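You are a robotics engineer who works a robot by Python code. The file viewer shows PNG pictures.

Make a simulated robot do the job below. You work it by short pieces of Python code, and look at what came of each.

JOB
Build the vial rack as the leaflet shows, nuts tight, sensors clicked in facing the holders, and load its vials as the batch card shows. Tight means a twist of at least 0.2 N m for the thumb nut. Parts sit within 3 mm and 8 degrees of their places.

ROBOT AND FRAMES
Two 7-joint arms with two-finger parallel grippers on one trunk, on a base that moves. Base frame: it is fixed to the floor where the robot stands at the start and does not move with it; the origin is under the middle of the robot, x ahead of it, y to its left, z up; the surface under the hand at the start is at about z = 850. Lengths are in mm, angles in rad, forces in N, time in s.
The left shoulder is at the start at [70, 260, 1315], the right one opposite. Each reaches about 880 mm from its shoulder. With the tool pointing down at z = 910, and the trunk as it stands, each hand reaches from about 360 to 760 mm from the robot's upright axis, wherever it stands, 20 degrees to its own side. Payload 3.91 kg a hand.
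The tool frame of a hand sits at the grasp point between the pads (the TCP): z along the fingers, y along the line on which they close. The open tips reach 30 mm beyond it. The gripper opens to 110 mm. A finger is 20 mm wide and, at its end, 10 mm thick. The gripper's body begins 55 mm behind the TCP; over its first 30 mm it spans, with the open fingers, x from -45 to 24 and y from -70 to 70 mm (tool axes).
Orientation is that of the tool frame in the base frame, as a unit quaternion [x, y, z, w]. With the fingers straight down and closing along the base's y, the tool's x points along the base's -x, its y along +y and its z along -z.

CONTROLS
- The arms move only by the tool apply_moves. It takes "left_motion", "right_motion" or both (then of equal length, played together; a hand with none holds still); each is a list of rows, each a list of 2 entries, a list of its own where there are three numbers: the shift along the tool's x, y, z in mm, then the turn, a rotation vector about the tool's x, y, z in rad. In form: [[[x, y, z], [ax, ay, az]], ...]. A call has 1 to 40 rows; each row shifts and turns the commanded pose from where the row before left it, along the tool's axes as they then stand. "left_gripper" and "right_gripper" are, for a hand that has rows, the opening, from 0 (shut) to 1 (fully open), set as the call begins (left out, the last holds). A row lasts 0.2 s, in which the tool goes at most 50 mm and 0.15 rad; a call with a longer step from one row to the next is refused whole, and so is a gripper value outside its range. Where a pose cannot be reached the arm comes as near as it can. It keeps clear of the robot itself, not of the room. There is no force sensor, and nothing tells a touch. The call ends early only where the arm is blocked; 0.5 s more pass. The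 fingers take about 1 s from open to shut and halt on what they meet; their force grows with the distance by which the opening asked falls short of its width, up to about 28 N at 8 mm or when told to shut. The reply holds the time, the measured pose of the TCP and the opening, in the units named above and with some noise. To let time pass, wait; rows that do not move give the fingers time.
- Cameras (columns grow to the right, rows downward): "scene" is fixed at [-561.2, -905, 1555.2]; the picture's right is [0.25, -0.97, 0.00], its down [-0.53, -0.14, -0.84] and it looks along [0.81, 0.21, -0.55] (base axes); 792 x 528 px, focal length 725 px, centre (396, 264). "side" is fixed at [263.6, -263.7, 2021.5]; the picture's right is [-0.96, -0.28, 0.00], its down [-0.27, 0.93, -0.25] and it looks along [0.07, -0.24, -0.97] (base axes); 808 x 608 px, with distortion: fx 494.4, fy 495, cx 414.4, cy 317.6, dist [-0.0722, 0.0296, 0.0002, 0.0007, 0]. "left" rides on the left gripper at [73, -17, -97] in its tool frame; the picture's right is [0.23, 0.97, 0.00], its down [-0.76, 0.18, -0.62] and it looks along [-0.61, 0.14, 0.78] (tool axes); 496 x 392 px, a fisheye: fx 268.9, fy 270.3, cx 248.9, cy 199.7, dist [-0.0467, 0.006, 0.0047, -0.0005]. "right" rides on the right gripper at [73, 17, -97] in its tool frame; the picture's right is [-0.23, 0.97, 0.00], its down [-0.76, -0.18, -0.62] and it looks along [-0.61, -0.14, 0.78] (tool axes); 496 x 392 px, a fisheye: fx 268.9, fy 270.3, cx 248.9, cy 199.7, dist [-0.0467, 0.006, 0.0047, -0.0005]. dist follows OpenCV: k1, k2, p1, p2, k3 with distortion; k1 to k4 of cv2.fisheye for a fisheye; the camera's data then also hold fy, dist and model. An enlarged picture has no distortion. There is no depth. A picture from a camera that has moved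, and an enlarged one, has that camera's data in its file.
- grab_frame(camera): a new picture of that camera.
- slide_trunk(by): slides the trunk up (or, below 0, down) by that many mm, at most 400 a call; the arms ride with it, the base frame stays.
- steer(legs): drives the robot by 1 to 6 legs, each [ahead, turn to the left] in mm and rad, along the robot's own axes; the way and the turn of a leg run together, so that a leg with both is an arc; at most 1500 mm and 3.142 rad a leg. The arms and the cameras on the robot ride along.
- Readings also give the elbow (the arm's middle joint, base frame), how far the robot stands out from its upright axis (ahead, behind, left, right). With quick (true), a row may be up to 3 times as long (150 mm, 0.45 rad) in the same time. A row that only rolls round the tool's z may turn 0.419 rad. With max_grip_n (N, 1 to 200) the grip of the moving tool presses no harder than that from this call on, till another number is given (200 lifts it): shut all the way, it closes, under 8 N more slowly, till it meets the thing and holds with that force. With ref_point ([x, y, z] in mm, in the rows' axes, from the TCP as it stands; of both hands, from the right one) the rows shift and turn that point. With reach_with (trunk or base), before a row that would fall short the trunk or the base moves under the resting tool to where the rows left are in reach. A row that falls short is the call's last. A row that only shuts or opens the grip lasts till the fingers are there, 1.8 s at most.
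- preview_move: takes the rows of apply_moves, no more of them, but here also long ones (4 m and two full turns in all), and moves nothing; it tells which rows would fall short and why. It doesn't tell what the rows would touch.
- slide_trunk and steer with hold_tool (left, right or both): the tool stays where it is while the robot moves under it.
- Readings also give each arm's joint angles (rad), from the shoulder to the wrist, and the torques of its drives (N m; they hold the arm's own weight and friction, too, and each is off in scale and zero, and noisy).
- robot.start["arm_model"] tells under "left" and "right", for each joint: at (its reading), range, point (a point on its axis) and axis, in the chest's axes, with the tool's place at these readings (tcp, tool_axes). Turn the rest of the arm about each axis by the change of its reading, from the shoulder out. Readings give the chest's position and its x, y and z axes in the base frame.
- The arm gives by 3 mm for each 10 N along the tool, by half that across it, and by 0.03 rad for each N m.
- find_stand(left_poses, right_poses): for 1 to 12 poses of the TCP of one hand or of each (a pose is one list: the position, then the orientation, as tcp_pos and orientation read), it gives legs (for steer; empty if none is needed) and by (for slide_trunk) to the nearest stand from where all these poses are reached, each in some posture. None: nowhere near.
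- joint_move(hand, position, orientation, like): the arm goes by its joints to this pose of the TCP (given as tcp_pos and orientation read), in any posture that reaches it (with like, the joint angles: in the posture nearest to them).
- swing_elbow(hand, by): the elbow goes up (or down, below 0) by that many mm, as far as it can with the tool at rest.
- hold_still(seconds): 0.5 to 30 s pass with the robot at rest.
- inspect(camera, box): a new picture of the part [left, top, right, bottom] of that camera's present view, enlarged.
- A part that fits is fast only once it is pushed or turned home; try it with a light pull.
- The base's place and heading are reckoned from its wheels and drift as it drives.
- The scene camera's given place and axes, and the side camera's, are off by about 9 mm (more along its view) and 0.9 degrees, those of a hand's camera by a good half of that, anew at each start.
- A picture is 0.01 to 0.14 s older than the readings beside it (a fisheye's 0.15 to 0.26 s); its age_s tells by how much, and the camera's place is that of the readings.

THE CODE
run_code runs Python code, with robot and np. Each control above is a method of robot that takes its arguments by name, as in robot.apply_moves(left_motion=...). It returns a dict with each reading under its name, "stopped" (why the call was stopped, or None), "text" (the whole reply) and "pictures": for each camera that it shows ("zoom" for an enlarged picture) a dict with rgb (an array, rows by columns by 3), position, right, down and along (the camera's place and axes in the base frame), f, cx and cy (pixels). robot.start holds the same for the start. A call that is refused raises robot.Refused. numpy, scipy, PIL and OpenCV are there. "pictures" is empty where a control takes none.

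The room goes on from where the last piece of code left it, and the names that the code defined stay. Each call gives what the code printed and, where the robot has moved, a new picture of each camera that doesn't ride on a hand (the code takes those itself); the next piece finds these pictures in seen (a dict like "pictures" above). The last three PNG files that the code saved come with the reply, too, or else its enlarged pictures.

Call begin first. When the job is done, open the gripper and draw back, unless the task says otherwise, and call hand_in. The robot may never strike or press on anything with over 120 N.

Request:
begin()

```text
The code runs in /workdir/runs/start0.
time: 0.0
left_tcp_pos: [313.7, -48.0, 1249.9]
left_orientation: [-0.002, 1.0, 0.0, -0.001]
left_gripper_width: 110.1
left_joint angles: [2.368, -0.089, -1.644, 2.032, -1.025, 0.627, -2.44]
left_joint torques: [16.66, 8.8, 3.91, -4.21, 0.04, -0.11, 0.3]
left_elbow: [333.3, 196.0, 1582.3]
right_tcp_pos: [229.7, -742.8, 1241.9]
right_orientation: [0.0, 1.0, 0.0, 0.0]
right_gripper_width: 110.1
right_joint angles: [0.264, 2.162, -0.571, 1.438, -1.4, 0.597, 1.243]
right_joint torques: [3.73, 21.35, 7.64, -3.97, 0.05, 0.24, 0.11]
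right_elbow: [44.1, -583.2, 1514.7]
trunk travel left (down, up): [-825.0, 115.0]
robot x, y, heading: [-0.3, 1.0, -0.0]
stands out: [413.0, 284.0, 323.0, 814.0]
chest position: [0.5, -0.1, 1314.3]
chest axes: [[1.0, 0.0, -0.0001], [0.0, 1.0, 0.0003], [0.0001, -0.0003, 1.0]]
at 0 s; pictures: scene, side
```

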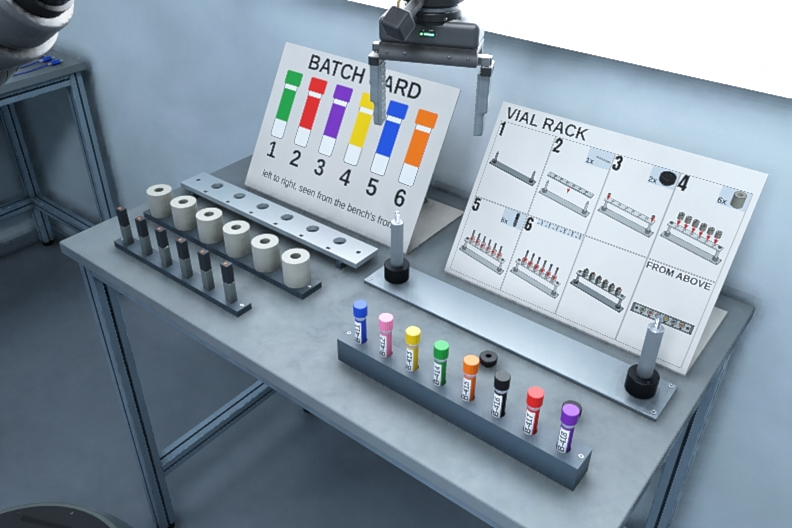

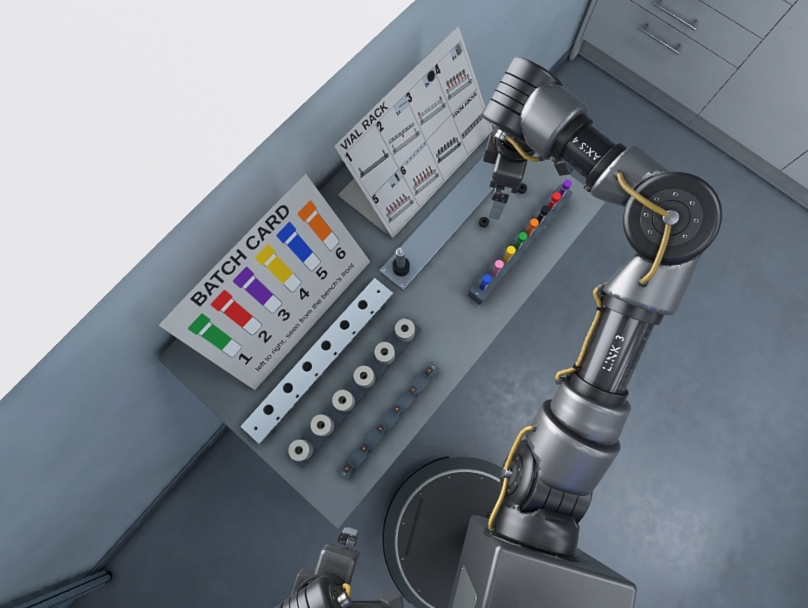

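```python
import os, json
from PIL import Image
print(robot.start.keys())
print(robot.start['arm_model'])
def save(p, name):
    Image.fromarray(np.asarray(p['rgb']).astype(np.uint8)).save(name)
r=robot.inspect(camera='scene', box=[440,95,780,385]); save(r['pictures']['zoom'],'a.png')
print(r['text'])
print({k:v for k,v in r['pictures']['zoom'].items() if k!='rgb'}, r['pictures']['zoom']['rgb'].shape)
r=robot.inspect(camera='scene', box=[235,35,470,260]); save(r['pictures']['zoom'],'b.png')
r=robot.inspect(camera='scene', box=[100,160,400,330]); save(r['pictures']['zoom'],'c.png')
```

```text
dict_keys(['stopped', 'text', 'time', 'left_tcp_pos', 'left_orientation', 'left_gripper_width', 'left_joint angles', 'left_joint torques', 'left_elbow', 'right_tcp_pos', 'right_orientation', 'right_gripper_width', 'right_joint angles', 'right_joint torques', 'right_elbow', 'trunk travel left (down, up)', 'robot x, y, heading', 'stands out', 'chest position', 'chest axes', 'pictures', 'arm_model'])
{'left': {'at': [2.36806, -0.08971, -1.64445, 2.03191, -1.02503, 0.62745, -2.4398], 'range': [[-1.15192, 2.96706], [-0.40143, 2.56563], [-2.56563, 2.56563], [0.03491, 2.51327], [-1.46608, 1.46608], [-2.00713, 2.00713], [-3.00197, 3.00197]], 'point': [[69.9, 188.2, 0.0], [69.9, 260.6, 0.0], [148.9, 250.4, 80.9], [332.9, 196.0, 266.1], [278.2, -17.4, 186.9], [313.0, -46.8, 124.1], [313.0, -46.8, 69.1]], 'axis': [[0.0, -1.0, 0.0003], [-0.7155, 0.0002, 0.6986], [-0.6958, 0.0893, -0.7127], [0.7182, 0.073, -0.692], [-0.6188, 0.5219, -0.5871], [0.6448, 0.7643, -0.0001], [0.0, 0.0002, 1.0]], 'slides': [False, False, False, False, False, False, False], 'tcp': [313.0, -46.8, -65.9], 'tool_axes': [[-1.0, -0.0009, 0.0], [-0.0009, 1.0, -0.0002], [0.0, -0.0002, -1.0]]}, 'right': {'at': [0.26302, 2.16281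, -0.57107, 1.43798, -1.39923, 0.59743, 1.24198], 'range': [[-1.15192, 2.96706], [-0.40143, 2.56563], [-2.56563, 2.56563], [0.03491, 2.51327], [-1.46608, 1.46608], [-2.00713, 2.00713], [-3.00197, 3.00197]], 'point': [[69.9, -187.4, 0.1], [69.9, -259.7, 0.2], [53.4, -353.9, 61.4], [43.7, -583.0, 197.5], [244.7, -702.2, 182.3], [230.6, -743.5, 118.2], [230.6, -743.5, 63.2]], 'axis': [[0.0, -1.0, 0.0003], [-0.9656, -0.0001, -0.2602], [-0.1452, -0.8297, 0.5391], [0.3404, 0.4697, 0.8146], [-0.2669, -0.7824, 0.5627], [0.9465, -0.3228, 0.0002], [0.0001, -0.0003, -1.0]], 'slides': [False, False, False, False, False, False, False], 'tcp': [230.7, -743.5, -71.8], 'tool_axes': [[-1.0, -0.0001, -0.0001], [-0.0001, 1.0, -0.0003], [0.0001, -0.0003, -1.0]]}}
1.82 times; it has an f, cx and cy of its own
{'position': array([-561.2, -905. , 1555.2]), 'right': array([ 0.2508, -0.968 ,  0.    ]), 'down': array([-0.5322, -0.1379, -0.8353]), 'along': array([ 0.8086,  0.2095, -0.5498]), 'f': 1320.6, 'cx': 71.0, 'cy': 307.7, 'age_s': 0.033} (528, 792, 3)
at 0 s; pictures: a.png, b.png, c.png
```

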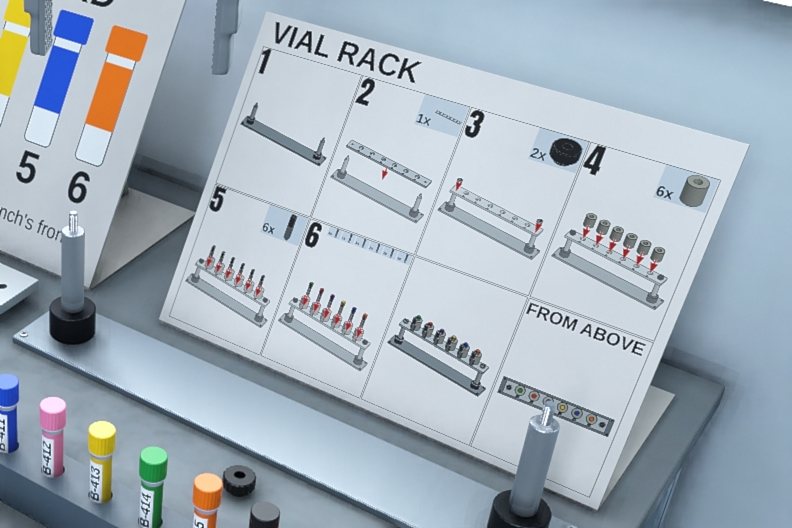

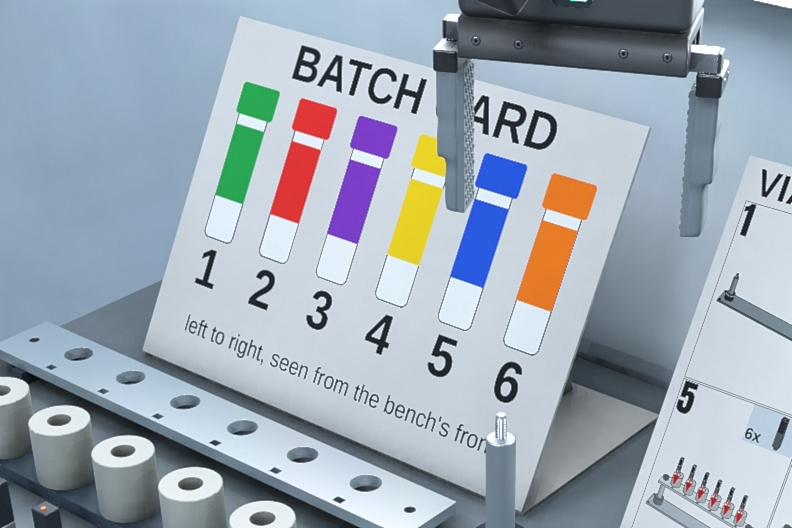

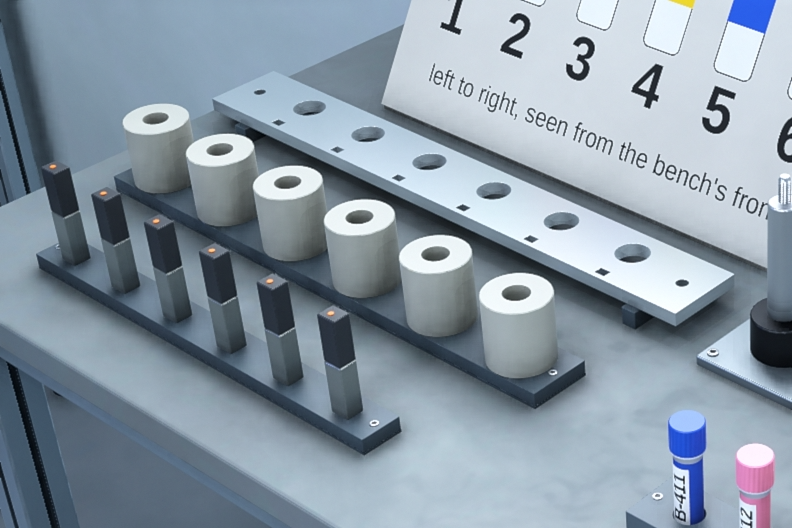

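```python
r=robot.inspect(camera='scene', box=[480,115,630,215]); save(r['pictures']['zoom'],'a.png')
r=robot.inspect(camera='scene', box=[600,150,750,280]); save(r['pictures']['zoom'],'b.png')
r=robot.inspect(camera='scene', box=[450,195,600,305]); save(r['pictures']['zoom'],'c.png')
```

```text
at 0 s; pictures: a.png, b.png, c.png
```

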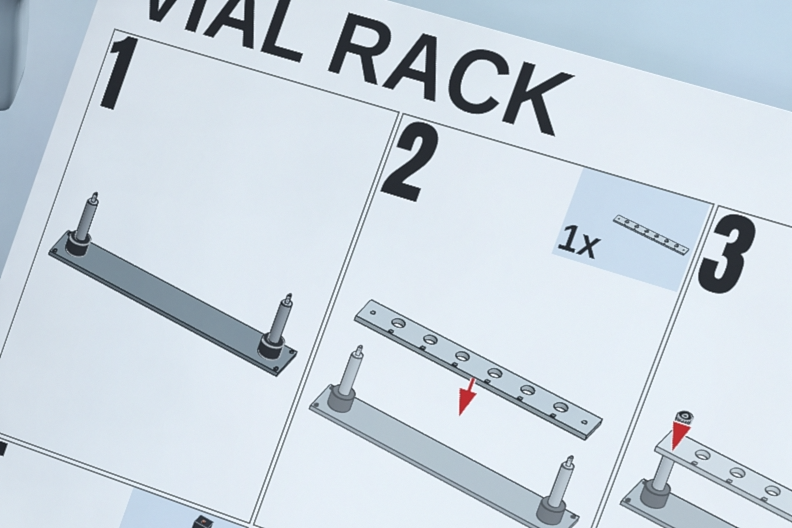

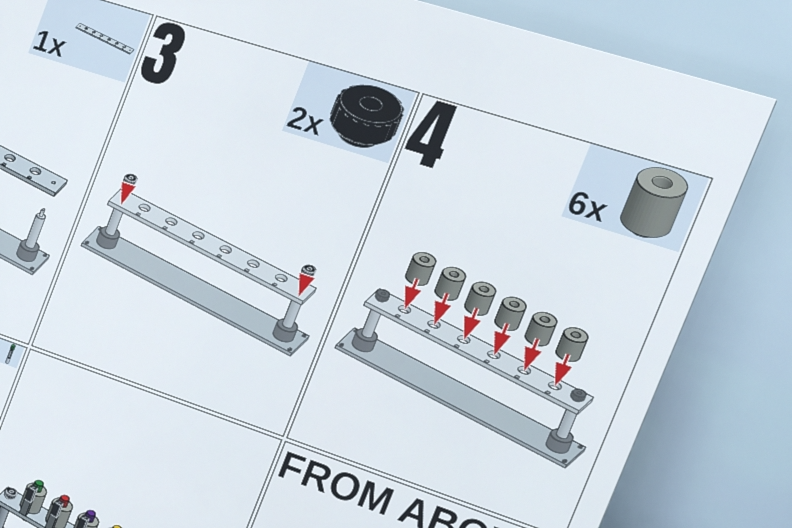

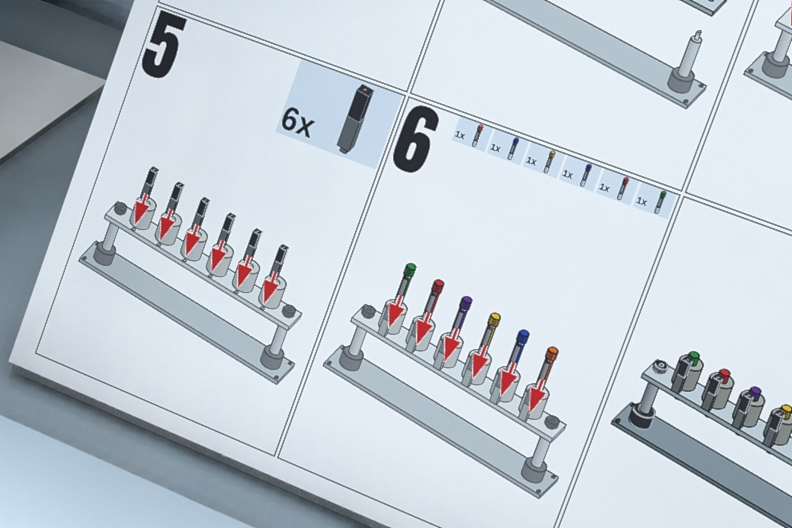

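```python
r=robot.inspect(camera='scene', box=[565,255,700,345]); save(r['pictures']['zoom'],'a.png')
r=robot.inspect(camera='side', box=[230,260,460,490]); save(r['pictures']['zoom'],'b.png')
r=robot.inspect(camera='side', box=[370,130,600,320]); save(r['pictures']['zoom'],'c.png')
```

```text
at 0 s; pictures: a.png, b.png, c.png
```

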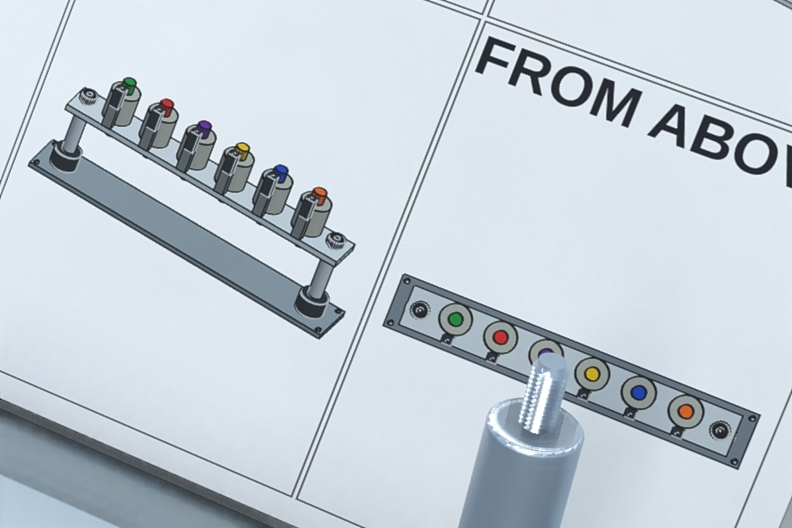

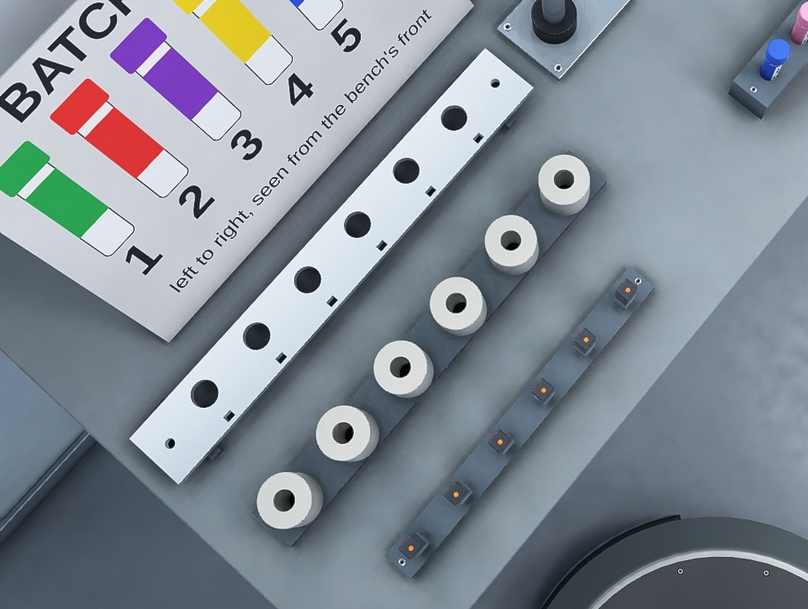

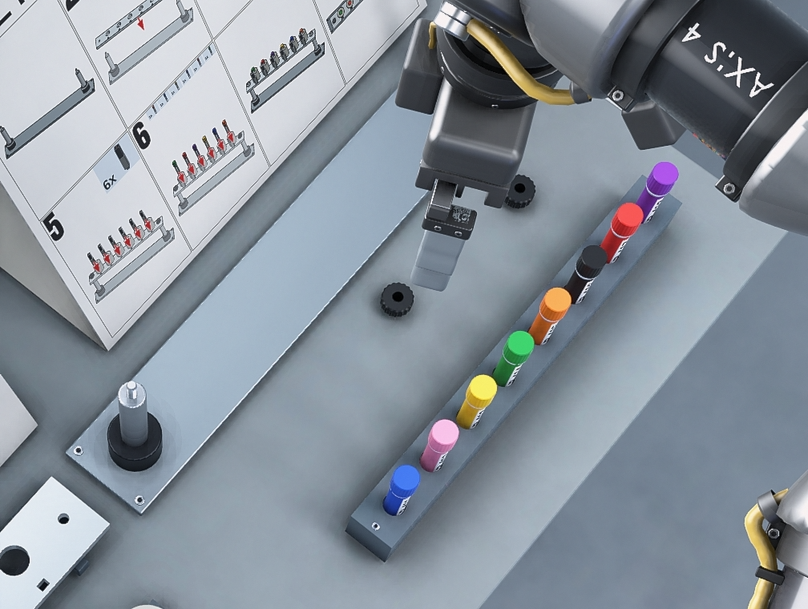

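```python
import cv2
from scipy.spatial.transform import Rotation as Rot
np.set_printoptions(precision=2, suppress=True, linewidth=160)
S=robot.start['pictures']
for k,p in S.items(): print(k,{a:b for a,b in p.items() if a!='rgb'})
def ray(p,u,v):
    fx=p['f']; fy=p.get('fy',fx)
    x=(u-p['cx'])/fx; y=(v-p['cy'])/fy
    if p.get('dist') is not None:
        K=np.array([[fx,0,p['cx']],[0,fy,p['cy']],[0,0,1.]])
        pt=np.array([[[u,v]]],float)
        if 'fish' in str(p.get('model','')):
            x,y=cv2.fisheye.undistortPoints(pt,K,np.array(p['dist'],float))[0,0]
        else:
            x,y=cv2.undistortPoints(pt,K,np.array(p['dist'],float))[0,0]
    d=x*np.array(p['right'])+y*np.array(p['down'])+np.array(p['along'])
    return np.array(p['position'],float), d/np.linalg.norm(d)
def onz(p,u,v,z):
    o,d=ray(p,u,v); return o+d*(z-o[2])/d[2]
def tri(rays):
    A=np.zeros((3,3));b=np.zeros(3)
    for o,d in rays:
        M=np.eye(3)-np.outer(d,d);A+=M;b+=M@o
    X=np.linalg.solve(A,b)
    return X,[float(np.linalg.norm(np.cross(X-o,d))) for o,d in rays]
sc,sd=S['scene'],S['side']
for n,a,b in [('postL top',(398,213),(399.5,250)),('blue',(360,304),(487,279)),('purple',(571,408),(567,184)),('nut1',(488,356),(483.5,222)),('hold1',(159,189),(298,450)),('hold6',(296,254),(405,328)),('plate hL',(199,179),(255.5,428)),('plate hR',(362,253),(378.5,291)),('sens1',(121,207),(346,468)),('sens6',(227,264),(428,370)),('table corner',(61,243),(339,525))]:
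    print(n,tri([ray(sc,*a),ray(sd,*b)]))
```

```text
scene {'position': array([-561.2, -905. , 1555.2]), 'right': array([ 0.25, -0.97,  0.  ]), 'down': array([-0.53, -0.14, -0.84]), 'along': array([ 0.81,  0.21, -0.55]), 'f': 725.3, 'cx': 396.0, 'cy': 264.0, 'age_s': 0.033}
right {'position': array([ 159.7, -727.1, 1338.8]), 'right': array([0.23, 0.97, 0.  ]), 'down': array([ 0.76, -0.18,  0.62]), 'along': array([ 0.61, -0.14, -0.78]), 'f': 268.9, 'cx': 248.9, 'cy': 199.7, 'fy': 270.3, 'dist': array([-0.05,  0.01,  0.  , -0.  ]), 'model': 'fisheye', 'age_s': 0.168}
left {'position': array([ 240.2,  -65. , 1345.6]), 'right': array([-0.23,  0.97, -0.  ]), 'down': array([0.76, 0.18, 0.62]), 'along': array([ 0.61,  0.14, -0.78]), 'f': 268.9, 'cx': 248.9, 'cy': 199.7, 'fy': 270.3, 'dist': array([-0.05,  0.01,  0.  , -0.  ]), 'model': 'fisheye', 'age_s': 0.204}
side {'position': array([ 263.6, -263.7, 2021.5]), 'right': array([-0.96, -0.28,  0.  ]), 'down': array([-0.27,  0.93, -0.25]), 'along': array([ 0.07, -0.24, -0.97]), 'f': 494.4, 'cx': 414.4, 'cy': 317.6, 'fy': 495.0, 'dist': array([-0.07,  0.03,  0.  ,  0.  ,  0.  ]), 'model': 'radial', 'age_s': 0.04}
postL top (array([ 411.17, -657.37,  991.95]), [1.1038944441071057, 1.1038944441072196])
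blue (array([ 205.18, -656.6 ,  960.6 ]), [1.4231146050277967, 1.4231146050279702])
purple (array([  76.76, -948.23,  957.44]), [0.3142377425726476, 0.314237742572421])
nut1 (array([ 245.2 , -834.37,  872.44]), [1.8683396810720192, 1.868339681072027])
hold1 (array([ 498.28, -178.34,  928.94]), [4.405802053261059, 4.405802053261045])
hold6 (array([ 354.13, -503.21,  925.85]), [2.093626697814717, 2.093626697814745])
plate hL (array([ 613.92, -194.28,  895.46]), [3.808260951861765, 3.808260951861937])
plate hR (array([ 445.66, -584.05,  883.62]), [0.5001963599371483, 0.5001963599371454])
sens1 (array([ 385.16, -174.14,  950.2 ]), [3.9840928906226405, 3.9840928906223687])
sens6 (array([ 277.13, -422.13,  942.36]), [2.906485494668445, 2.906485494668341])
table corner (array([370.98, -44.67, 866.06]), [6.774386910692374, 6.774386910692501])
at 0 s; pictures: none, as the robot has not moved
```

```python
import time
a=np.hstack([S['left']['rgb'],S['right']['rgb']]); Image.fromarray(a).save('a.png')
r=robot.inspect(camera='scene', box=[110,195,250,315]); save(r['pictures']['zoom'],'b.png')
r=robot.inspect(camera='side', box=[325,355,455,485]); save(r['pictures']['zoom'],'c.png')
print([m for m in dir(robot) if not m.startswith('_')])
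print(os.cpu_count())
```

```text
['Refused', 'start']
2
at 0 s; pictures: a.png, b.png, c.png
```

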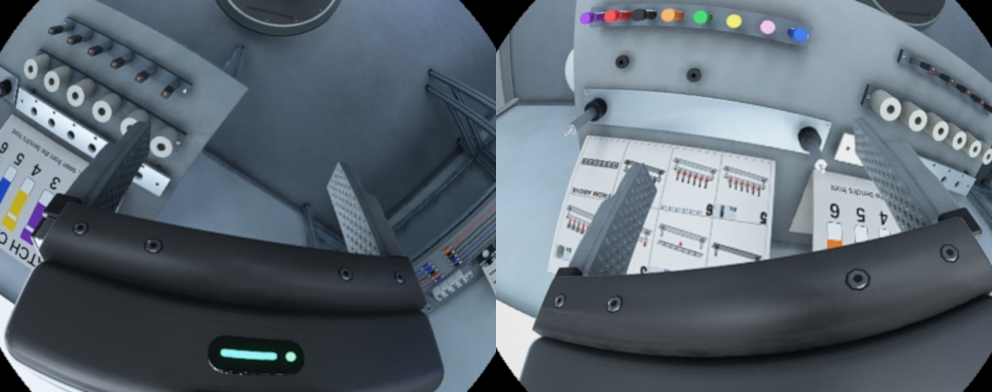

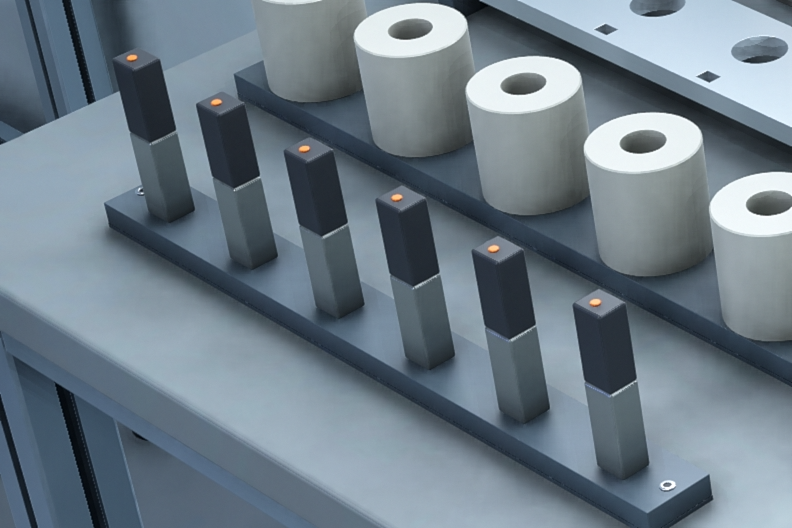

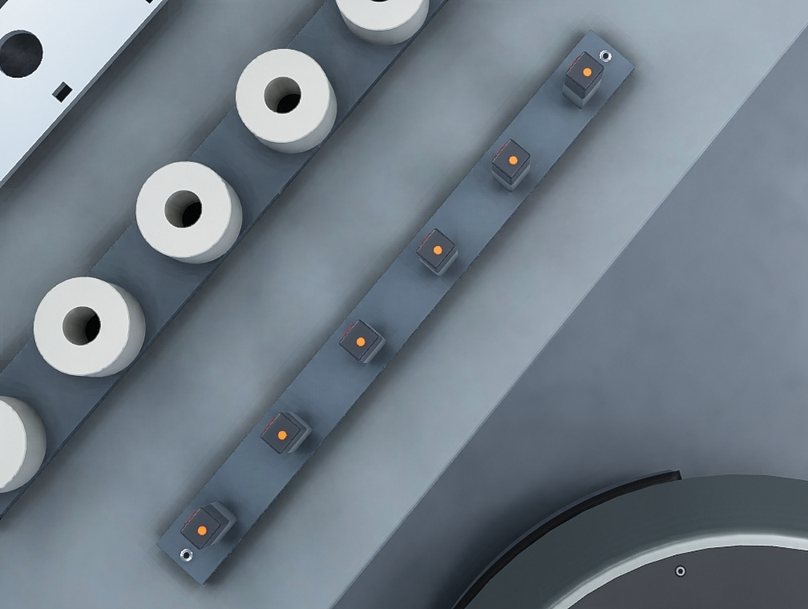

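```python
th0=np.arctan2(-0.396,0.918)
U=np.array([np.cos(th0),np.sin(th0),0]);W=np.array([-np.sin(th0),np.cos(th0),0]);Z=np.array([0,0,1.])
def b2w(u,w,z): return u*U+w*W+z*Z
def w2b(X): return np.array([X@U,X@W,X[2]])
for n,px,z in [('cab',(575,62),0),('cab2',(806,215),0),('tblFR',(606,203),850),('tblFL',(339,525),850),('tblBL',(158,360),850),('card BL',(256,388),850),('card BR',(370,263),850),('leaf BL',(391,238),850),('base',(384,540),250)]:
    print(n,w2b(onz(sd,*px,z)))
for n,a,b in [('cardTL',(286,42),(159,326)),('cardTR',(460,89),(304,174)),('leafTL',(503,102),(335,148)),('leafTR',(768,175),(458,27)),('leafBL',(445,270),(391,238)),('cardBL',(246,187),(256,388))]:
    X,e=tri([ray(sc,*a),ray(sd,*b)]);print(n,w2b(X),e)
print('postR',w2b(onz(sc,658,317,990)))
AM=robot.start['arm_model']
def rotm(ax,a):
    x,y,z=ax;c=np.cos(a);s=np.sin(a);C=1-c
    return np.array([[c+x*x*C,x*y*C-z*s,x*z*C+y*s],[y*x*C+z*s,c+y*y*C,y*z*C-x*s],[z*x*C-y*s,z*y*C+x*s,c+z*z*C]])
def fk(h,q):
    m=AM[h];R=np.eye(3);t=np.zeros(3);ax=[];pt=[]
    for i in range(7):
        a=np.array(m['axis'][i]);a/=np.linalg.norm(a);p=np.array(m['point'][i])
        ax.append(R@a);pt.append(R@p+t)
        Ri=rotm(a,q[i]-m['at'][i]); t=t+R@(p-Ri@p); R=R@Ri
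    return R@np.array(m['tcp'])+t, R@np.array(m['tool_axes']).T, np.array(ax), np.array(pt)
def ik(h,P,Rt,q0,n=60):
    m=AM[h];lo,hi=np.array(m['range']).T;q=np.array(q0,float);mid=(lo+hi)/2
    for it in range(n):
        p,R,ax,pt=fk(h,q)
        e=np.r_[(P-p)/300,Rot.from_matrix(Rt@R.T).as_rotvec()]
        J=np.vstack([np.cross(ax,p-pt).T/300,ax.T])
        Ji=J.T@np.linalg.inv(J@J.T+1e-3*np.eye(6))
        x=(q-mid)/(hi-lo)*2
        dq=Ji@e+(np.eye(7)-Ji@J)@(-0.3*x**5)*(it<n-10)
        q=np.clip(q+dq*min(1,0.4/ (np.abs(dq).max()+1e-9)),lo,hi)
    return q,np.linalg.norm(e)*300,np.minimum(q-lo,hi-q)
print(fk('right',AM['right']['at'])[:2])
```

```text
cab [  892.29 -2068.4      0.  ]
cab2 [ -414.43 -2069.14     0.  ]
tblFR [ 344.71 -932.32  850.  ]
tblFL [364.64 106.19 850.  ]
tblBL [953.62 108.77 850.  ]
card BL [719.54   2.37 850.  ]
card BR [ 714.24 -409.28  850.  ]
leaf BL [ 717.05 -494.88  850.  ]
base [225.95 170.49 250.  ]
cardTL [ 851.22    4.48 1132.5 ] [2.0393844909210874, 2.039384490921183]
cardTR [ 857.56 -405.21 1125.07] [1.9801366219152583, 1.9801366219154706]
leafTL [ 851.32 -492.38 1123.19] [0.42631304776473583, 0.4263130477651698]
leafTR [ 850.33 -907.91 1117.89] [1.28154305795688, 1.2815430579570857]
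leafBL [ 710.06 -488.37  865.54] [2.49399741098942, 2.493997410989329]
cardBL [708.39   2.71 870.24] [5.344912937130085, 5.344912937130229]
postR [ 629.15 -865.62  990.  ]
(array([ 230.7, -743.5,  -71.8]), array([[-1., -0.,  0.],
       [-0.,  1., -0.],
       [-0., -0., -1.]]))
at 0 s; pictures: none, as the robot has not moved
```

```python
def Rdown(yaw):  # yaw: heading (in frame) that -x_tool points to
    c,s=np.cos(yaw),np.sin(yaw)
    return np.array([[-c,-s,0],[-s,c,0],[0,0,-1.]])
keys=[('plate',638,-148,890,np.pi/2),('plateP',638,-653,1000,np.pi/2),('nutL',638,-441,1000,0),('nutR',635,-865,1000,0),('nut2',555,-810,875,0),('h1',526,34,910,0),('h1u',526,34,1100,0),('h6',526,-322,910,0),('s1',422,-7,935,0),('s6',422,-278,935,0),('r1',638,-500,1130,0),('r6',638,-806,1130,0),('v1',447,-521,950,0),('v8',447,-840,950,0)]
def evalstand(h,u0,w0,th,zc,keys=keys,verbose=False):
    c,s=np.cos(th),np.sin(th);Rb=np.array([[c,-s,0],[s,c,0],[0,0,1.]]);out=[]
    for n,u,w,z,yaw in keys:
        P=Rb.T@(np.array([u-u0,w-w0,z-zc]))
        q0=np.array([1.3,1.0,-0.5,1.4,-0.8,0.5,0]) if h=='right' else np.array([1.3,1.0,-0.5,1.4,-0.8,0.5,0])
        q,e,mg=ik(h,P,Rb.T@Rdown(yaw),q0,40)
        out.append((e,mg[:6].min(),q[3]))
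        if verbose: print(n,round(e,1),q,fk(h,q)[3][3])
    out=np.array(out);return out
for u0,w0,th in [(0,0,0.407),(0,-150,0),(40,-200,0),(40,-200,0.407),(40,-250,0.407),(40,-250,0.8)]:
    for zc in (1250,1315,1400):
        o=evalstand('right',u0,w0,th,zc)
        print(u0,w0,th,zc,'err',o[:,0].max().round(1),'margin',o[:,1].min().round(2),'elb',o[:,2].min().round(2),o[:,2].max().round(2),[keys[i][0] for i in np.where(o[:,0]>2)[0]])
```

```text
0 0 0.407 1250 err 310.4 margin 0.0 elb 0.03 2.48 ['nutL', 'nutR', 'nut2', 'h1', 'h1u', 's1', 'r6', 'v1', 'v8']
0 0 0.407 1315 err 422.0 margin 0.0 elb 0.03 2.36 ['plateP', 'nutR', 'nut2', 'h1', 'h1u', 's1', 'r1', 'r6', 'v8']
0 0 0.407 1400 err 478.8 margin 0.0 elb 0.03 2.21 ['nutL', 'nutR', 'nut2', 'h1', 'h1u', 'h6', 's1', 's6', 'r1', 'r6', 'v8']
0 -150 0 1250 err 224.6 margin 0.0 elb 0.03 2.07 ['nutR', 'h1', 'h1u', 's1', 's6', 'r6']
0 -150 0 1315 err 260.7 margin 0.0 elb 0.03 1.96 ['plate', 'nutR', 'h1', 'h1u', 's1', 's6', 'v8']
0 -150 0 1400 err 219.0 margin 0.0 elb 0.03 1.76 ['plate', 'nutR', 'nut2', 'h1', 'h1u', 's1', 'r6']
40 -200 0 1250 err 336.9 margin 0.0 elb 0.03 2.23 ['h1', 'h1u', 'h6', 's1', 's6', 'r6']
40 -200 0 1315 err 326.7 margin 0.0 elb 0.03 2.13 ['plate', 'h1', 'h1u', 's1', 's6', 'r6']
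40 -200 0 1400 err 280.7 margin 0.0 elb 0.03 1.94 ['plate', 'nutR', 'h1', 'h1u', 's1', 's6']
40 -200 0.407 1250 err 253.8 margin 0.0 elb 0.87 2.51 ['plateP', 'h1', 'h1u', 'h6', 's1', 's6', 'r1', 'v8']
40 -200 0.407 1315 err 281.1 margin 0.0 elb 0.9 2.4 ['h1', 'h1u', 'h6', 's1', 's6', 'r1', 'v8']
40 -200 0.407 1400 err 155.4 margin 0.0 elb 0.73 2.22 ['nutR', 'h1u', 's6', 'v1']
40 -250 0.407 1250 err 278.8 margin 0.0 elb 0.71 2.51 ['plateP', 'h1', 'h1u', 'h6', 's1', 's6', 'v1', 'v8']
40 -250 0.407 1315 err 252.4 margin 0.0 elb 0.43 2.44 ['h1u', 'h6', 's1', 's6', 'v8']
40 -250 0.407 1400 err 172.8 margin 0.0 elb 0.75 2.28 ['nutR', 'h1', 'h1u', 'h6', 's6', 'v1']
40 -250 0.8 1250 err 484.5 margin 0.0 elb 0.58 2.51 ['nutL', 'nutR', 'nut2', 'h1', 'h1u', 'h6', 's1', 's6', 'r1', 'r6', 'v1', 'v8']
40 -250 0.8 1315 err 542.9 margin 0.0 elb 0.29 2.51 ['nutL', 'nutR', 'h1', 'h1u', 'h6', 's1', 's6', 'r1', 'r6', 'v1', 'v8']
40 -250 0.8 1400 err 234.4 margin 0.0 elb 0.2 2.35 ['h1u', 'h6', 'r1', 'r6']
at 0 s; pictures: none, as the robot has not moved
```

```python
from scipy.optimize import least_squares
def ik2(h,P,Rt,q0,free7=True,wm=0.05):
    m=AM[h];lo,hi=np.array(m['range']).T.copy();mid=(lo+hi)/2;half=(hi-lo)/2
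    lo2,hi2=lo.copy(),hi.copy()
    if free7: lo2[6]=-9;hi2[6]=9
    msk=np.array([1,1,1,1,1,1,0.])
    def f(q):
        p,R,ax,pt=fk(h,q)
        return np.r_[(p-P)/100,3*Rot.from_matrix(R@Rt.T).as_rotvec(),wm*msk*((q-mid)/half)**3]
    def J(q):
        p,R,ax,pt=fk(h,q)
        return np.vstack([np.cross(ax,p-pt).T/100,3*ax.T,np.diag(wm*msk*3*((q-mid)/half)**2/half)])
    s=least_squares(f,np.clip(q0,lo2+.01,hi2-.01),J,bounds=(lo2,hi2),max_nfev=40)
    q=s.x.copy();q[6]=(q[6]+np.pi)%(2*np.pi)-np.pi
    return q,np.linalg.norm(s.fun[:6])*100,np.minimum(q-lo,hi-q)
seeds=[np.array(AM['right']['at']),np.array(AM['left']['at']),np.array([1.5,0.8,-1.2,1.5,-1.0,0.5,0])]
def evalstand(h,u0,w0,th,zc,keys=keys,verbose=False):
    c,s=np.cos(th),np.sin(th);Rb=np.array([[c,-s,0],[s,c,0],[0,0,1.]]);out=[]
    for n,u,w,z,yaw in keys:
        P=Rb.T@(np.array([u-u0,w-w0,z-zc]));best=None
        for q0 in seeds:
            q,e,mg=ik2(h,P,Rb.T@Rdown(yaw),q0)
            if best is None or e-mg[:6].min()<best[1]-best[2][:6].min(): best=(q,e,mg)
            if e<1 and mg[:6].min()>0.2: break
        q,e,mg=best
        out.append((e,mg[:6].min(),q[3]))
        if verbose: print(n,round(e,1),q,fk(h,q)[3][3])
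    return np.array(out)
t=time.time()
for u0,w0,th in [(0,-150,0.407),(40,-200,0),(40,-200,0.407),(40,-250,0.407),(40,-250,0.8)]:
    for zc in (1200,1315):
        o=evalstand('right',u0,w0,th,zc)
        print(u0,w0,th,zc,'err',o[:,0].max().round(1),'margin',o[:,1].min().round(2),keys[o[:,1].argmin()][0],'elb',o[:,2].min().round(2),o[:,2].max().round(2),[keys[i][0] for i in np.where(o[:,0]>2)[0]])
print(time.time()-t)
evalstand('right',40,-200,0.407,1315,verbose=True)
```

```text
0 -150 0.407 1200 err 4.7 margin 0.0 s6 elb 0.41 2.51 ['s6']
0 -150 0.407 1315 err 21.6 margin 0.0 nutR elb 0.03 2.36 ['nutR']
40 -200 0 1200 err 70.0 margin 0.0 r6 elb 0.78 2.28 ['nutR', 'h1', 'h1u', 's1', 'r6']
40 -200 0 1315 err 75.2 margin 0.0 s1 elb 0.34 2.13 ['plate', 'nutR', 'h1', 'h1u', 's1']
40 -200 0.407 1200 err 15.9 margin 0.0 s6 elb 0.98 2.51 ['s6', 'v1']
40 -200 0.407 1315 err 0.3 margin 0.11 v1 elb 0.95 2.4 []
40 -250 0.407 1200 err 21.4 margin 0.0 v1 elb 1.03 2.51 ['v1']
40 -250 0.407 1315 err 0.4 margin 0.04 h1 elb 0.73 2.46 []
40 -250 0.8 1200 err 77.1 margin 0.0 h6 elb 1.12 2.51 ['h6', 's6', 'v1']
40 -250 0.8 1315 err 20.9 margin 0.0 s6 elb 1.08 2.51 ['s6']
12.216085195541382
plate 0.0 [ 1.46  0.31 -2.    1.32 -1.1   0.01  1.44] [ 435.01 -349.32  -52.24]
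plateP 0.1 [-0.66  1.97 -0.07  1.62 -0.8   0.28  0.7 ] [ 183.16 -608.92   96.96]
nutL 0.1 [ 1.79  1.08 -2.1   1.85 -1.23  0.01  2.72] [ 269.81 -581.04   29.84]
nutR 0.3 [-0.89  1.92 -0.35  0.95 -0.43  0.8   2.  ] [ 180.91 -618.93   52.93]
nut2 0.0 [ 0.18  1.56 -0.98  1.22 -0.8   0.24  1.73] [  91.93 -637.88  -25.01]
h1 0.1 [ 1.48 -0.17 -2.01  1.1  -1.15  0.11 -3.  ] [ 435.5  -168.98  -46.63]
h1u 0.1 [ 1.95 -0.14 -2.07  1.37 -1.1   0.47 -2.77] [ 419.61 -179.72  124.18]
h6 0.1 [ 1.49  0.8  -2.04  2.09 -1.13 -0.3  -3.06] [ 352.38 -510.54  -36.97]
s1 0.1 [ 1.58 -0.13 -2.02  1.65 -1.12 -0.02 -2.54] [ 441.68 -183.82   -9.86]
s6 0.2 [ 1.58  0.48 -2.2   2.4  -1.11 -0.44 -2.49] [ 416.64 -413.52  -13.88]
r1 0.1 [-0.53  2.22  0.2   1.92 -0.97  0.38  2.68] [ 215.62 -556.57  186.69]
r6 0.0 [-0.36  2.1  -0.51  1.22 -0.82  0.75  1.89] [ 156.66 -594.87  155.99]
v1 0.3 [ 1.02  1.51 -1.5   2.4  -1.26 -0.37  2.81] [ 115.61 -635.73  -25.17]
v8 0.0 [ 0.09  1.93 -1.41  1.61 -0.25  0.31  1.96] [  65.66 -625.08  103.24]
at 0 s; pictures: none, as the robot has not moved
```

```python
t=time.time()
for u0,w0,th in [(0,-210,0.407),(20,-210,0.407),(40,-210,0.407),(60,-200,0.3),(20,-230,0.5),(0,-240,0.55),(60,-180,0.2)]:
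    os_=[evalstand('right',u0,w0,th,zc) for zc in (1315,1400)]
    sc_=np.array([np.where(o[:,0]>1.5,-1,np.minimum(o[:,1],o[:,2]-0.4)) for o in os_])
    print(u0,w0,th);print(sc_)
print([k[0] for k in keys],time.time()-t)
```

```text
0 -210 0.407
[[ 0.35  0.31  0.26  0.01  0.51  0.18  0.22  0.35  0.29  0.24  0.29  0.44  0.2   0.69]
 [ 0.31  0.32  0.34 -0.08  0.35  0.15  0.22  0.4   0.29  0.36  0.28  0.37  0.42  0.89]]
20 -210 0.407
[[ 0.36  0.39  0.25  0.15  0.57  0.19  0.23  0.34  0.27  0.18  0.31  0.46  0.16  0.66]
 [ 0.37  0.32  0.33 -0.    0.48  0.15  0.22  0.4   0.27  0.36  0.32  0.5   0.36  0.86]]
40 -210 0.407
[[0.37 0.48 0.24 0.15 0.67 0.2  0.23 0.34 0.25 0.13 0.33 0.47 0.1  0.63]
 [0.35 0.32 0.33 0.09 0.59 0.14 0.23 0.39 0.26 0.35 0.36 0.61 0.31 0.84]]
60 -200 0.3
[[0.36 0.31 0.28 0.18 0.5  0.08 0.11 0.35 0.14 0.15 0.26 0.42 0.1  0.69]
 [0.36 0.32 0.34 0.1  0.58 0.05 0.1  0.39 0.15 0.35 0.26 0.45 0.31 0.88]]
20 -230 0.5
[[0.37 0.63 0.22 0.13 0.9  0.28 0.31 0.33 0.33 0.14 0.37 0.48 0.1  0.61]
 [0.38 0.34 0.32 0.13 0.64 0.2  0.31 0.4  0.33 0.35 0.43 0.63 0.31 0.82]]
0 -240 0.55
[[0.36 0.63 0.22 0.52 0.89 0.32 0.35 0.33 0.36 0.16 0.38 0.49 0.13 0.62]
 [0.39 0.35 0.32 0.08 0.61 0.17 0.34 0.4  0.35 0.36 0.46 0.65 0.33 0.83]]
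60 -180 0.2
[[ 0.35  0.21  0.3   0.05  0.42  0.    0.03  0.36  0.09  0.2   0.19  0.33  0.18  0.73]
 [ 0.34  0.33  0.35 -0.03  0.39  0.    0.02  0.39  0.1   0.35  0.24  0.21  0.37  0.67]]
['plate', 'plateP', 'nutL', 'nutR', 'nut2', 'h1', 'h1u', 'h6', 's1', 's6', 'r1', 'r6', 'v1', 'v8'] 14.860292911529541
at 0 s; pictures: none, as the robot has not moved
```

```python
base_pics={}
for n,cam,box in [('sc_all','scene',[60,30,790,520]),('sd_all','side',[150,20,620,530])]:
    base_pics[n]=robot.inspect(camera=cam,box=box)['pictures']['zoom']
r=robot.steer(legs=[[0,1.204],[-240,0],[0,-1.061]])
print(r['text'])
```

```text
time: 7.5
left_tcp_pos: [225.3, -216.7, 1249.0]
left_orientation: [-0.089, 0.996, 0.0, 0.0]
left_gripper_width: 110.1
left_joint angles: [2.368, -0.089, -1.644, 2.032, -1.026, 0.627, -2.44]
left_joint torques: [15.88, 9.64, 4.09, -4.85, 0.1, -0.09, 0.32]
left_elbow: [203.9, 27.7, 1579.6]
right_tcp_pos: [266.5, -916.2, 1243.7]
right_orientation: [-0.089, 0.996, 0.0, 0.0]
right_gripper_width: 110.1
right_joint angles: [0.265, 2.164, -0.571, 1.438, -1.401, 0.597, 1.241]
right_joint torques: [3.22, 21.42, 7.47, -3.95, 0.06, 0.17, 0.16]
right_elbow: [56.2, -793.3, 1514.6]
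trunk travel left (down, up): [-825.0, 115.0]
robot x, y, heading: [-91.9, -225.1, 0.175]
stands out: [414.0, 284.0, 323.0, 813.0]
chest position: [-90.1, -224.0, 1315.1]
chest axes: [[0.9844, 0.176, -0.0004], [-0.176, 0.9844, -0.0003], [0.0004, 0.0004, 1.0]]
at 8 s; pictures: scene, side, 013_zoom.png, 014_zoom.png
```

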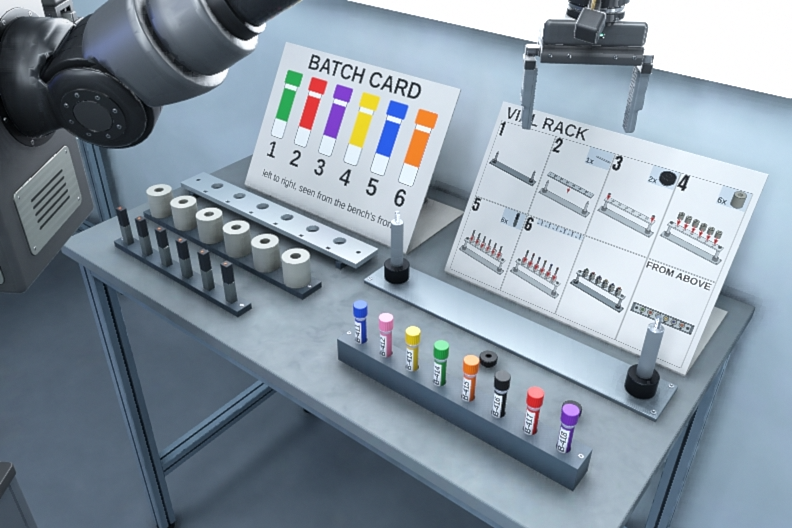

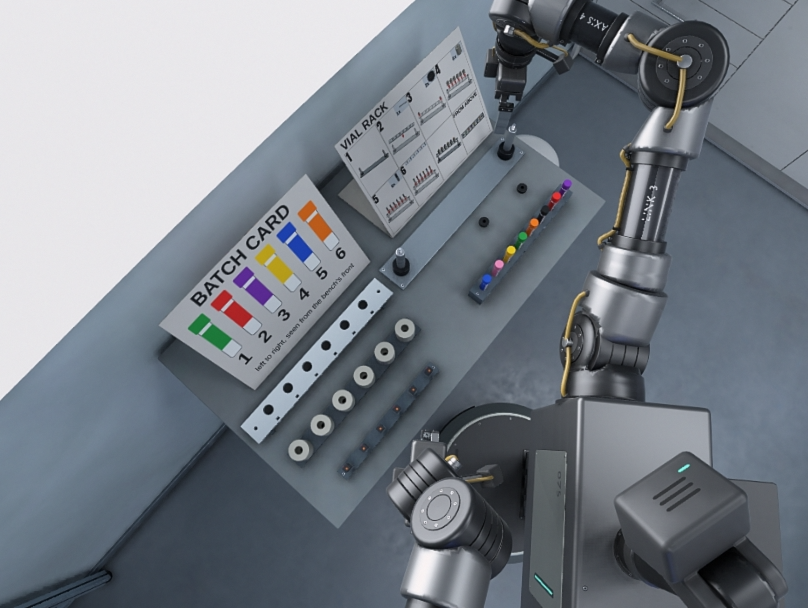

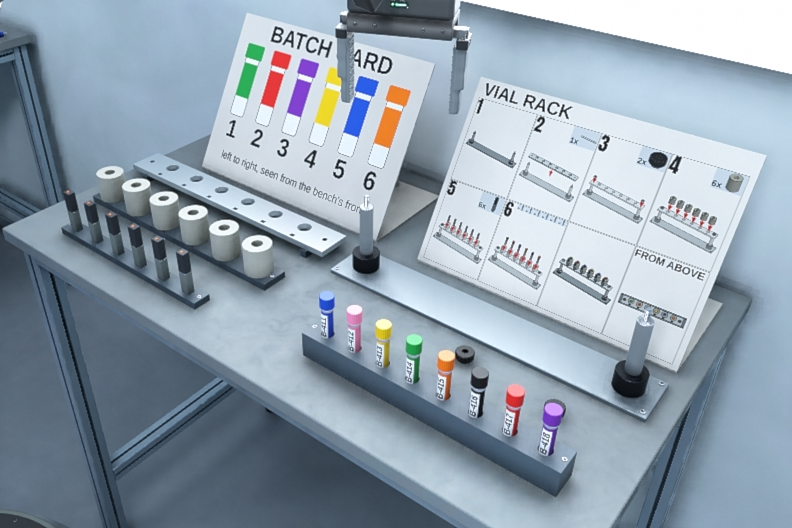

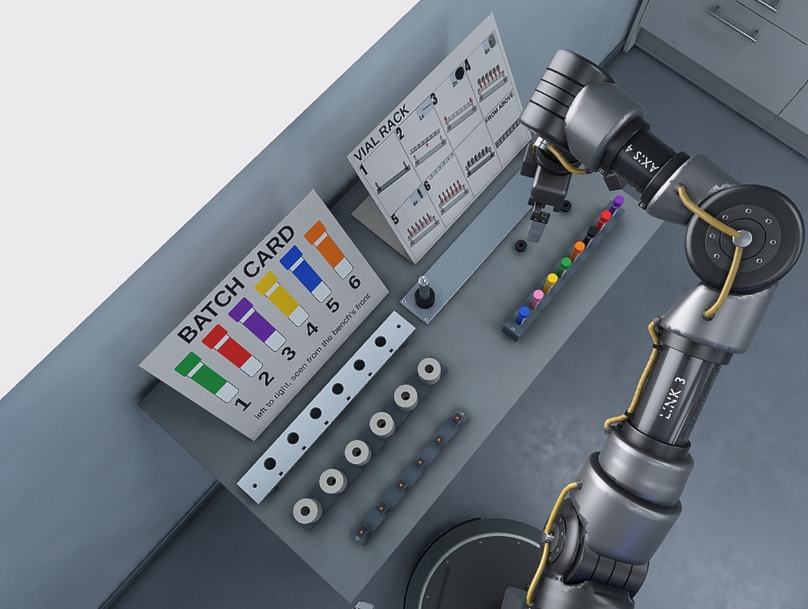

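```python
last=r
def pose(r,h):
    return np.array(r[h+'_tcp_pos'],float), Rot.from_quat(r[h+'_orientation']).as_matrix()
g=robot.grab_frame(camera='right'); print(g.keys()); print(g['text'])
print(repr(r['right_orientation']),repr(r['right_tcp_pos']))
print({k:(v.tolist() if hasattr(v,'tolist') else v) for k,v in g['pictures']['right'].items() if k!='rgb'})
for i in range(4):
    g=robot.grab_frame(camera='right'); print(g['pictures']['right']['position'].tolist(),g['pictures']['right']['along'].tolist())
for i in range(4):
    g=robot.hold_still(seconds=0.5); print(g['right_tcp_pos'],g['right_orientation'],g['right_joint angles'],g['right_joint torques'])
def mkrows(P0,R0,P1,R1,step=35,astep=0.1,nmin=1):
    rv=Rot.from_matrix(R0.T@R1).as_rotvec();d=P1-P0
    n=max(nmin,int(np.ceil(np.linalg.norm(d)/step)),int(np.ceil(np.linalg.norm(rv)/astep)))
    rows=[];R=R0.copy();dR=Rot.from_rotvec(rv/n).as_matrix()
    for i in range(n):
        rows.append([(R.T@(d/n)).tolist(),(rv/n).tolist()]);R=R@dR
    return rows
P0,R0=pose(g,'left')
rows=mkrows(P0,R0,np.array([280,230,1300.]),Rdown(0.6))
print(robot.preview_move(left_motion=rows)['text'])
```

```text
dict_keys(['stopped', 'text', 'taken', 'pictures'])
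taken
[-0.089, 0.996, 0.0, 0.0] [266.5, -916.2, 1243.7]
{'position': [193.4, -912.3, 1339.5], 'right': [0.0523, 0.9987, 0.0002], 'down': [0.7811, -0.0411, 0.6231], 'along': [0.6223, -0.0324, -0.7821], 'f': 268.9, 'cx': 248.9, 'cy': 199.7, 'fy': 270.3, 'dist': [-0.0467, 0.006, 0.0047, -0.0005], 'model': 'fisheye', 'age_s': 0.188}
[193.4, -912.3, 1339.5] [0.6223, -0.0324, -0.7821]
[193.4, -912.3, 1339.5] [0.6223, -0.0324, -0.7821]
[193.4, -912.3, 1339.5] [0.6223, -0.0324, -0.7821]
[193.4, -912.3, 1339.5] [0.6223, -0.0324, -0.7821]
[266.7, -916.6, 1243.4] [-0.089, 0.996, 0.0, 0.0] [0.264, 2.164, -0.571, 1.438, -1.401, 0.597, 1.241] [3.85, 21.42, 7.61, -4.18, 0.05, 0.27, 0.17]
[267.9, -916.5, 1243.5] [-0.089, 0.996, 0.0, 0.0] [0.264, 2.164, -0.571, 1.438, -1.401, 0.597, 1.241] [3.97, 21.22, 7.63, -3.97, 0.01, 0.25, 0.11]
[267.9, -916.5, 1243.5] [-0.089, 0.996, 0.0, 0.0] [0.265, 2.164, -0.571, 1.438, -1.401, 0.597, 1.241] [3.75, 21.11, 7.39, -4.12, 0.06, 0.21, 0.1]
[267.8, -916.4, 1243.5] [-0.089, 0.996, 0.0, 0.0] [0.265, 2.164, -0.571, 1.438, -1.401, 0.597, 1.241] [3.71, 21.28, 7.75, -3.85, 0.07, 0.21, 0.16]
left hand would fall short: row 11, 12, 13 (row 11: joint 3, 7 at its end (1 is at the shoulder); short by 25.0 mm and 0.017 rad; another posture of the arm reaches the last pose; with reach_with the robot looks for a place from which the rows are in reach)
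at 10 s; pictures: scene, side
```

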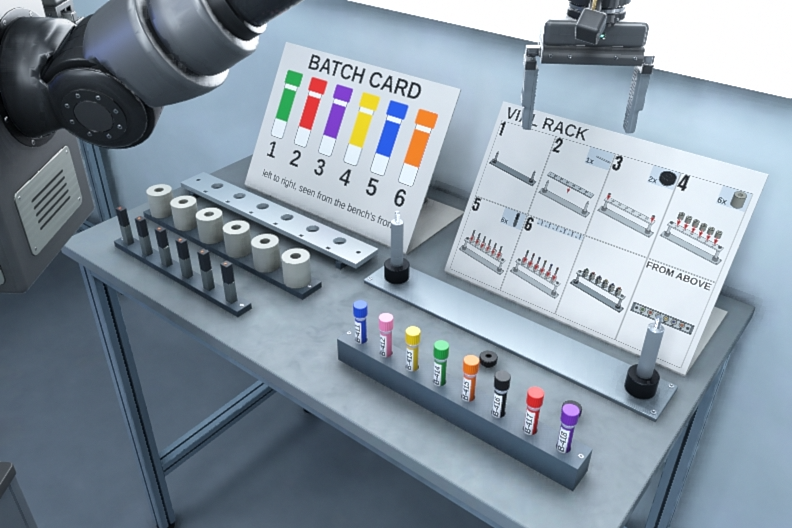

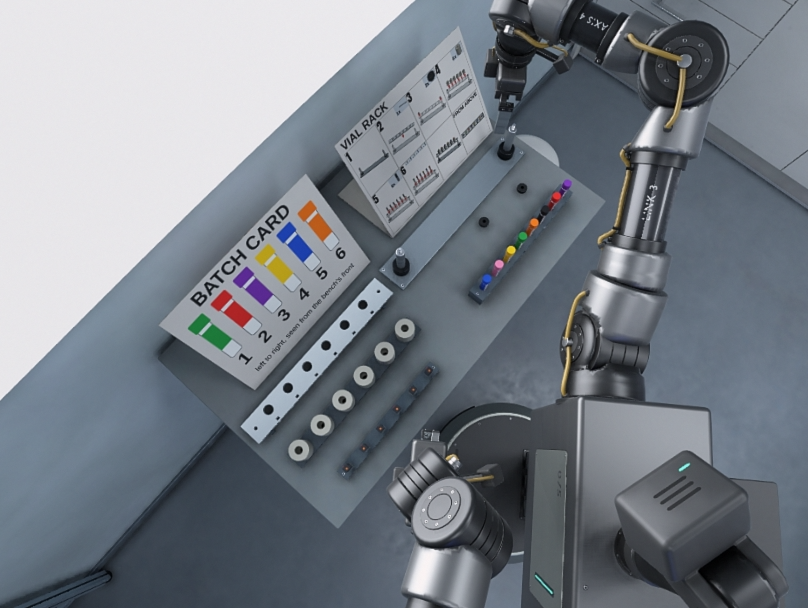

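```python
for i in range(3):
    robot.hold_still(seconds=0.5); g2=robot.grab_frame(camera='right'); print(g2['pictures']['right']['position'].tolist(),g2['pictures']['right']['along'].tolist())
for yaw in (1.2,1.6,0.0):
    rows=mkrows(P0,R0,np.array([280,230,1280.]),Rdown(yaw))
    t=robot.preview_move(left_motion=rows);print(yaw,t['text'],t.keys())
```

```text
[193.1, -913.8, 1340.9] [0.6221, -0.0319, -0.7823]
[193.1, -913.8, 1340.9] [0.6221, -0.0319, -0.7823]
[193.1, -913.8, 1340.9] [0.622, -0.0319, -0.7823]
1.2 every row is in reach dict_keys(['stopped', 'text', 'every row is in reach', 'pictures'])
1.6 every row is in reach dict_keys(['stopped', 'text', 'every row is in reach', 'pictures'])
0.0 left hand would fall short: row 7, 8, 9, 10, 11, 12, 13 (row 7: joint 7 at its end (1 is at the shoulder); short by 6.0 mm and 0.0 rad; another posture of the arm reaches the last pose; with reach_with the robot looks for a place from which the rows are in reach) dict_keys(['stopped', 'text', 'left hand would fall short', 'pictures'])
at 11 s; pictures: scene, side
```

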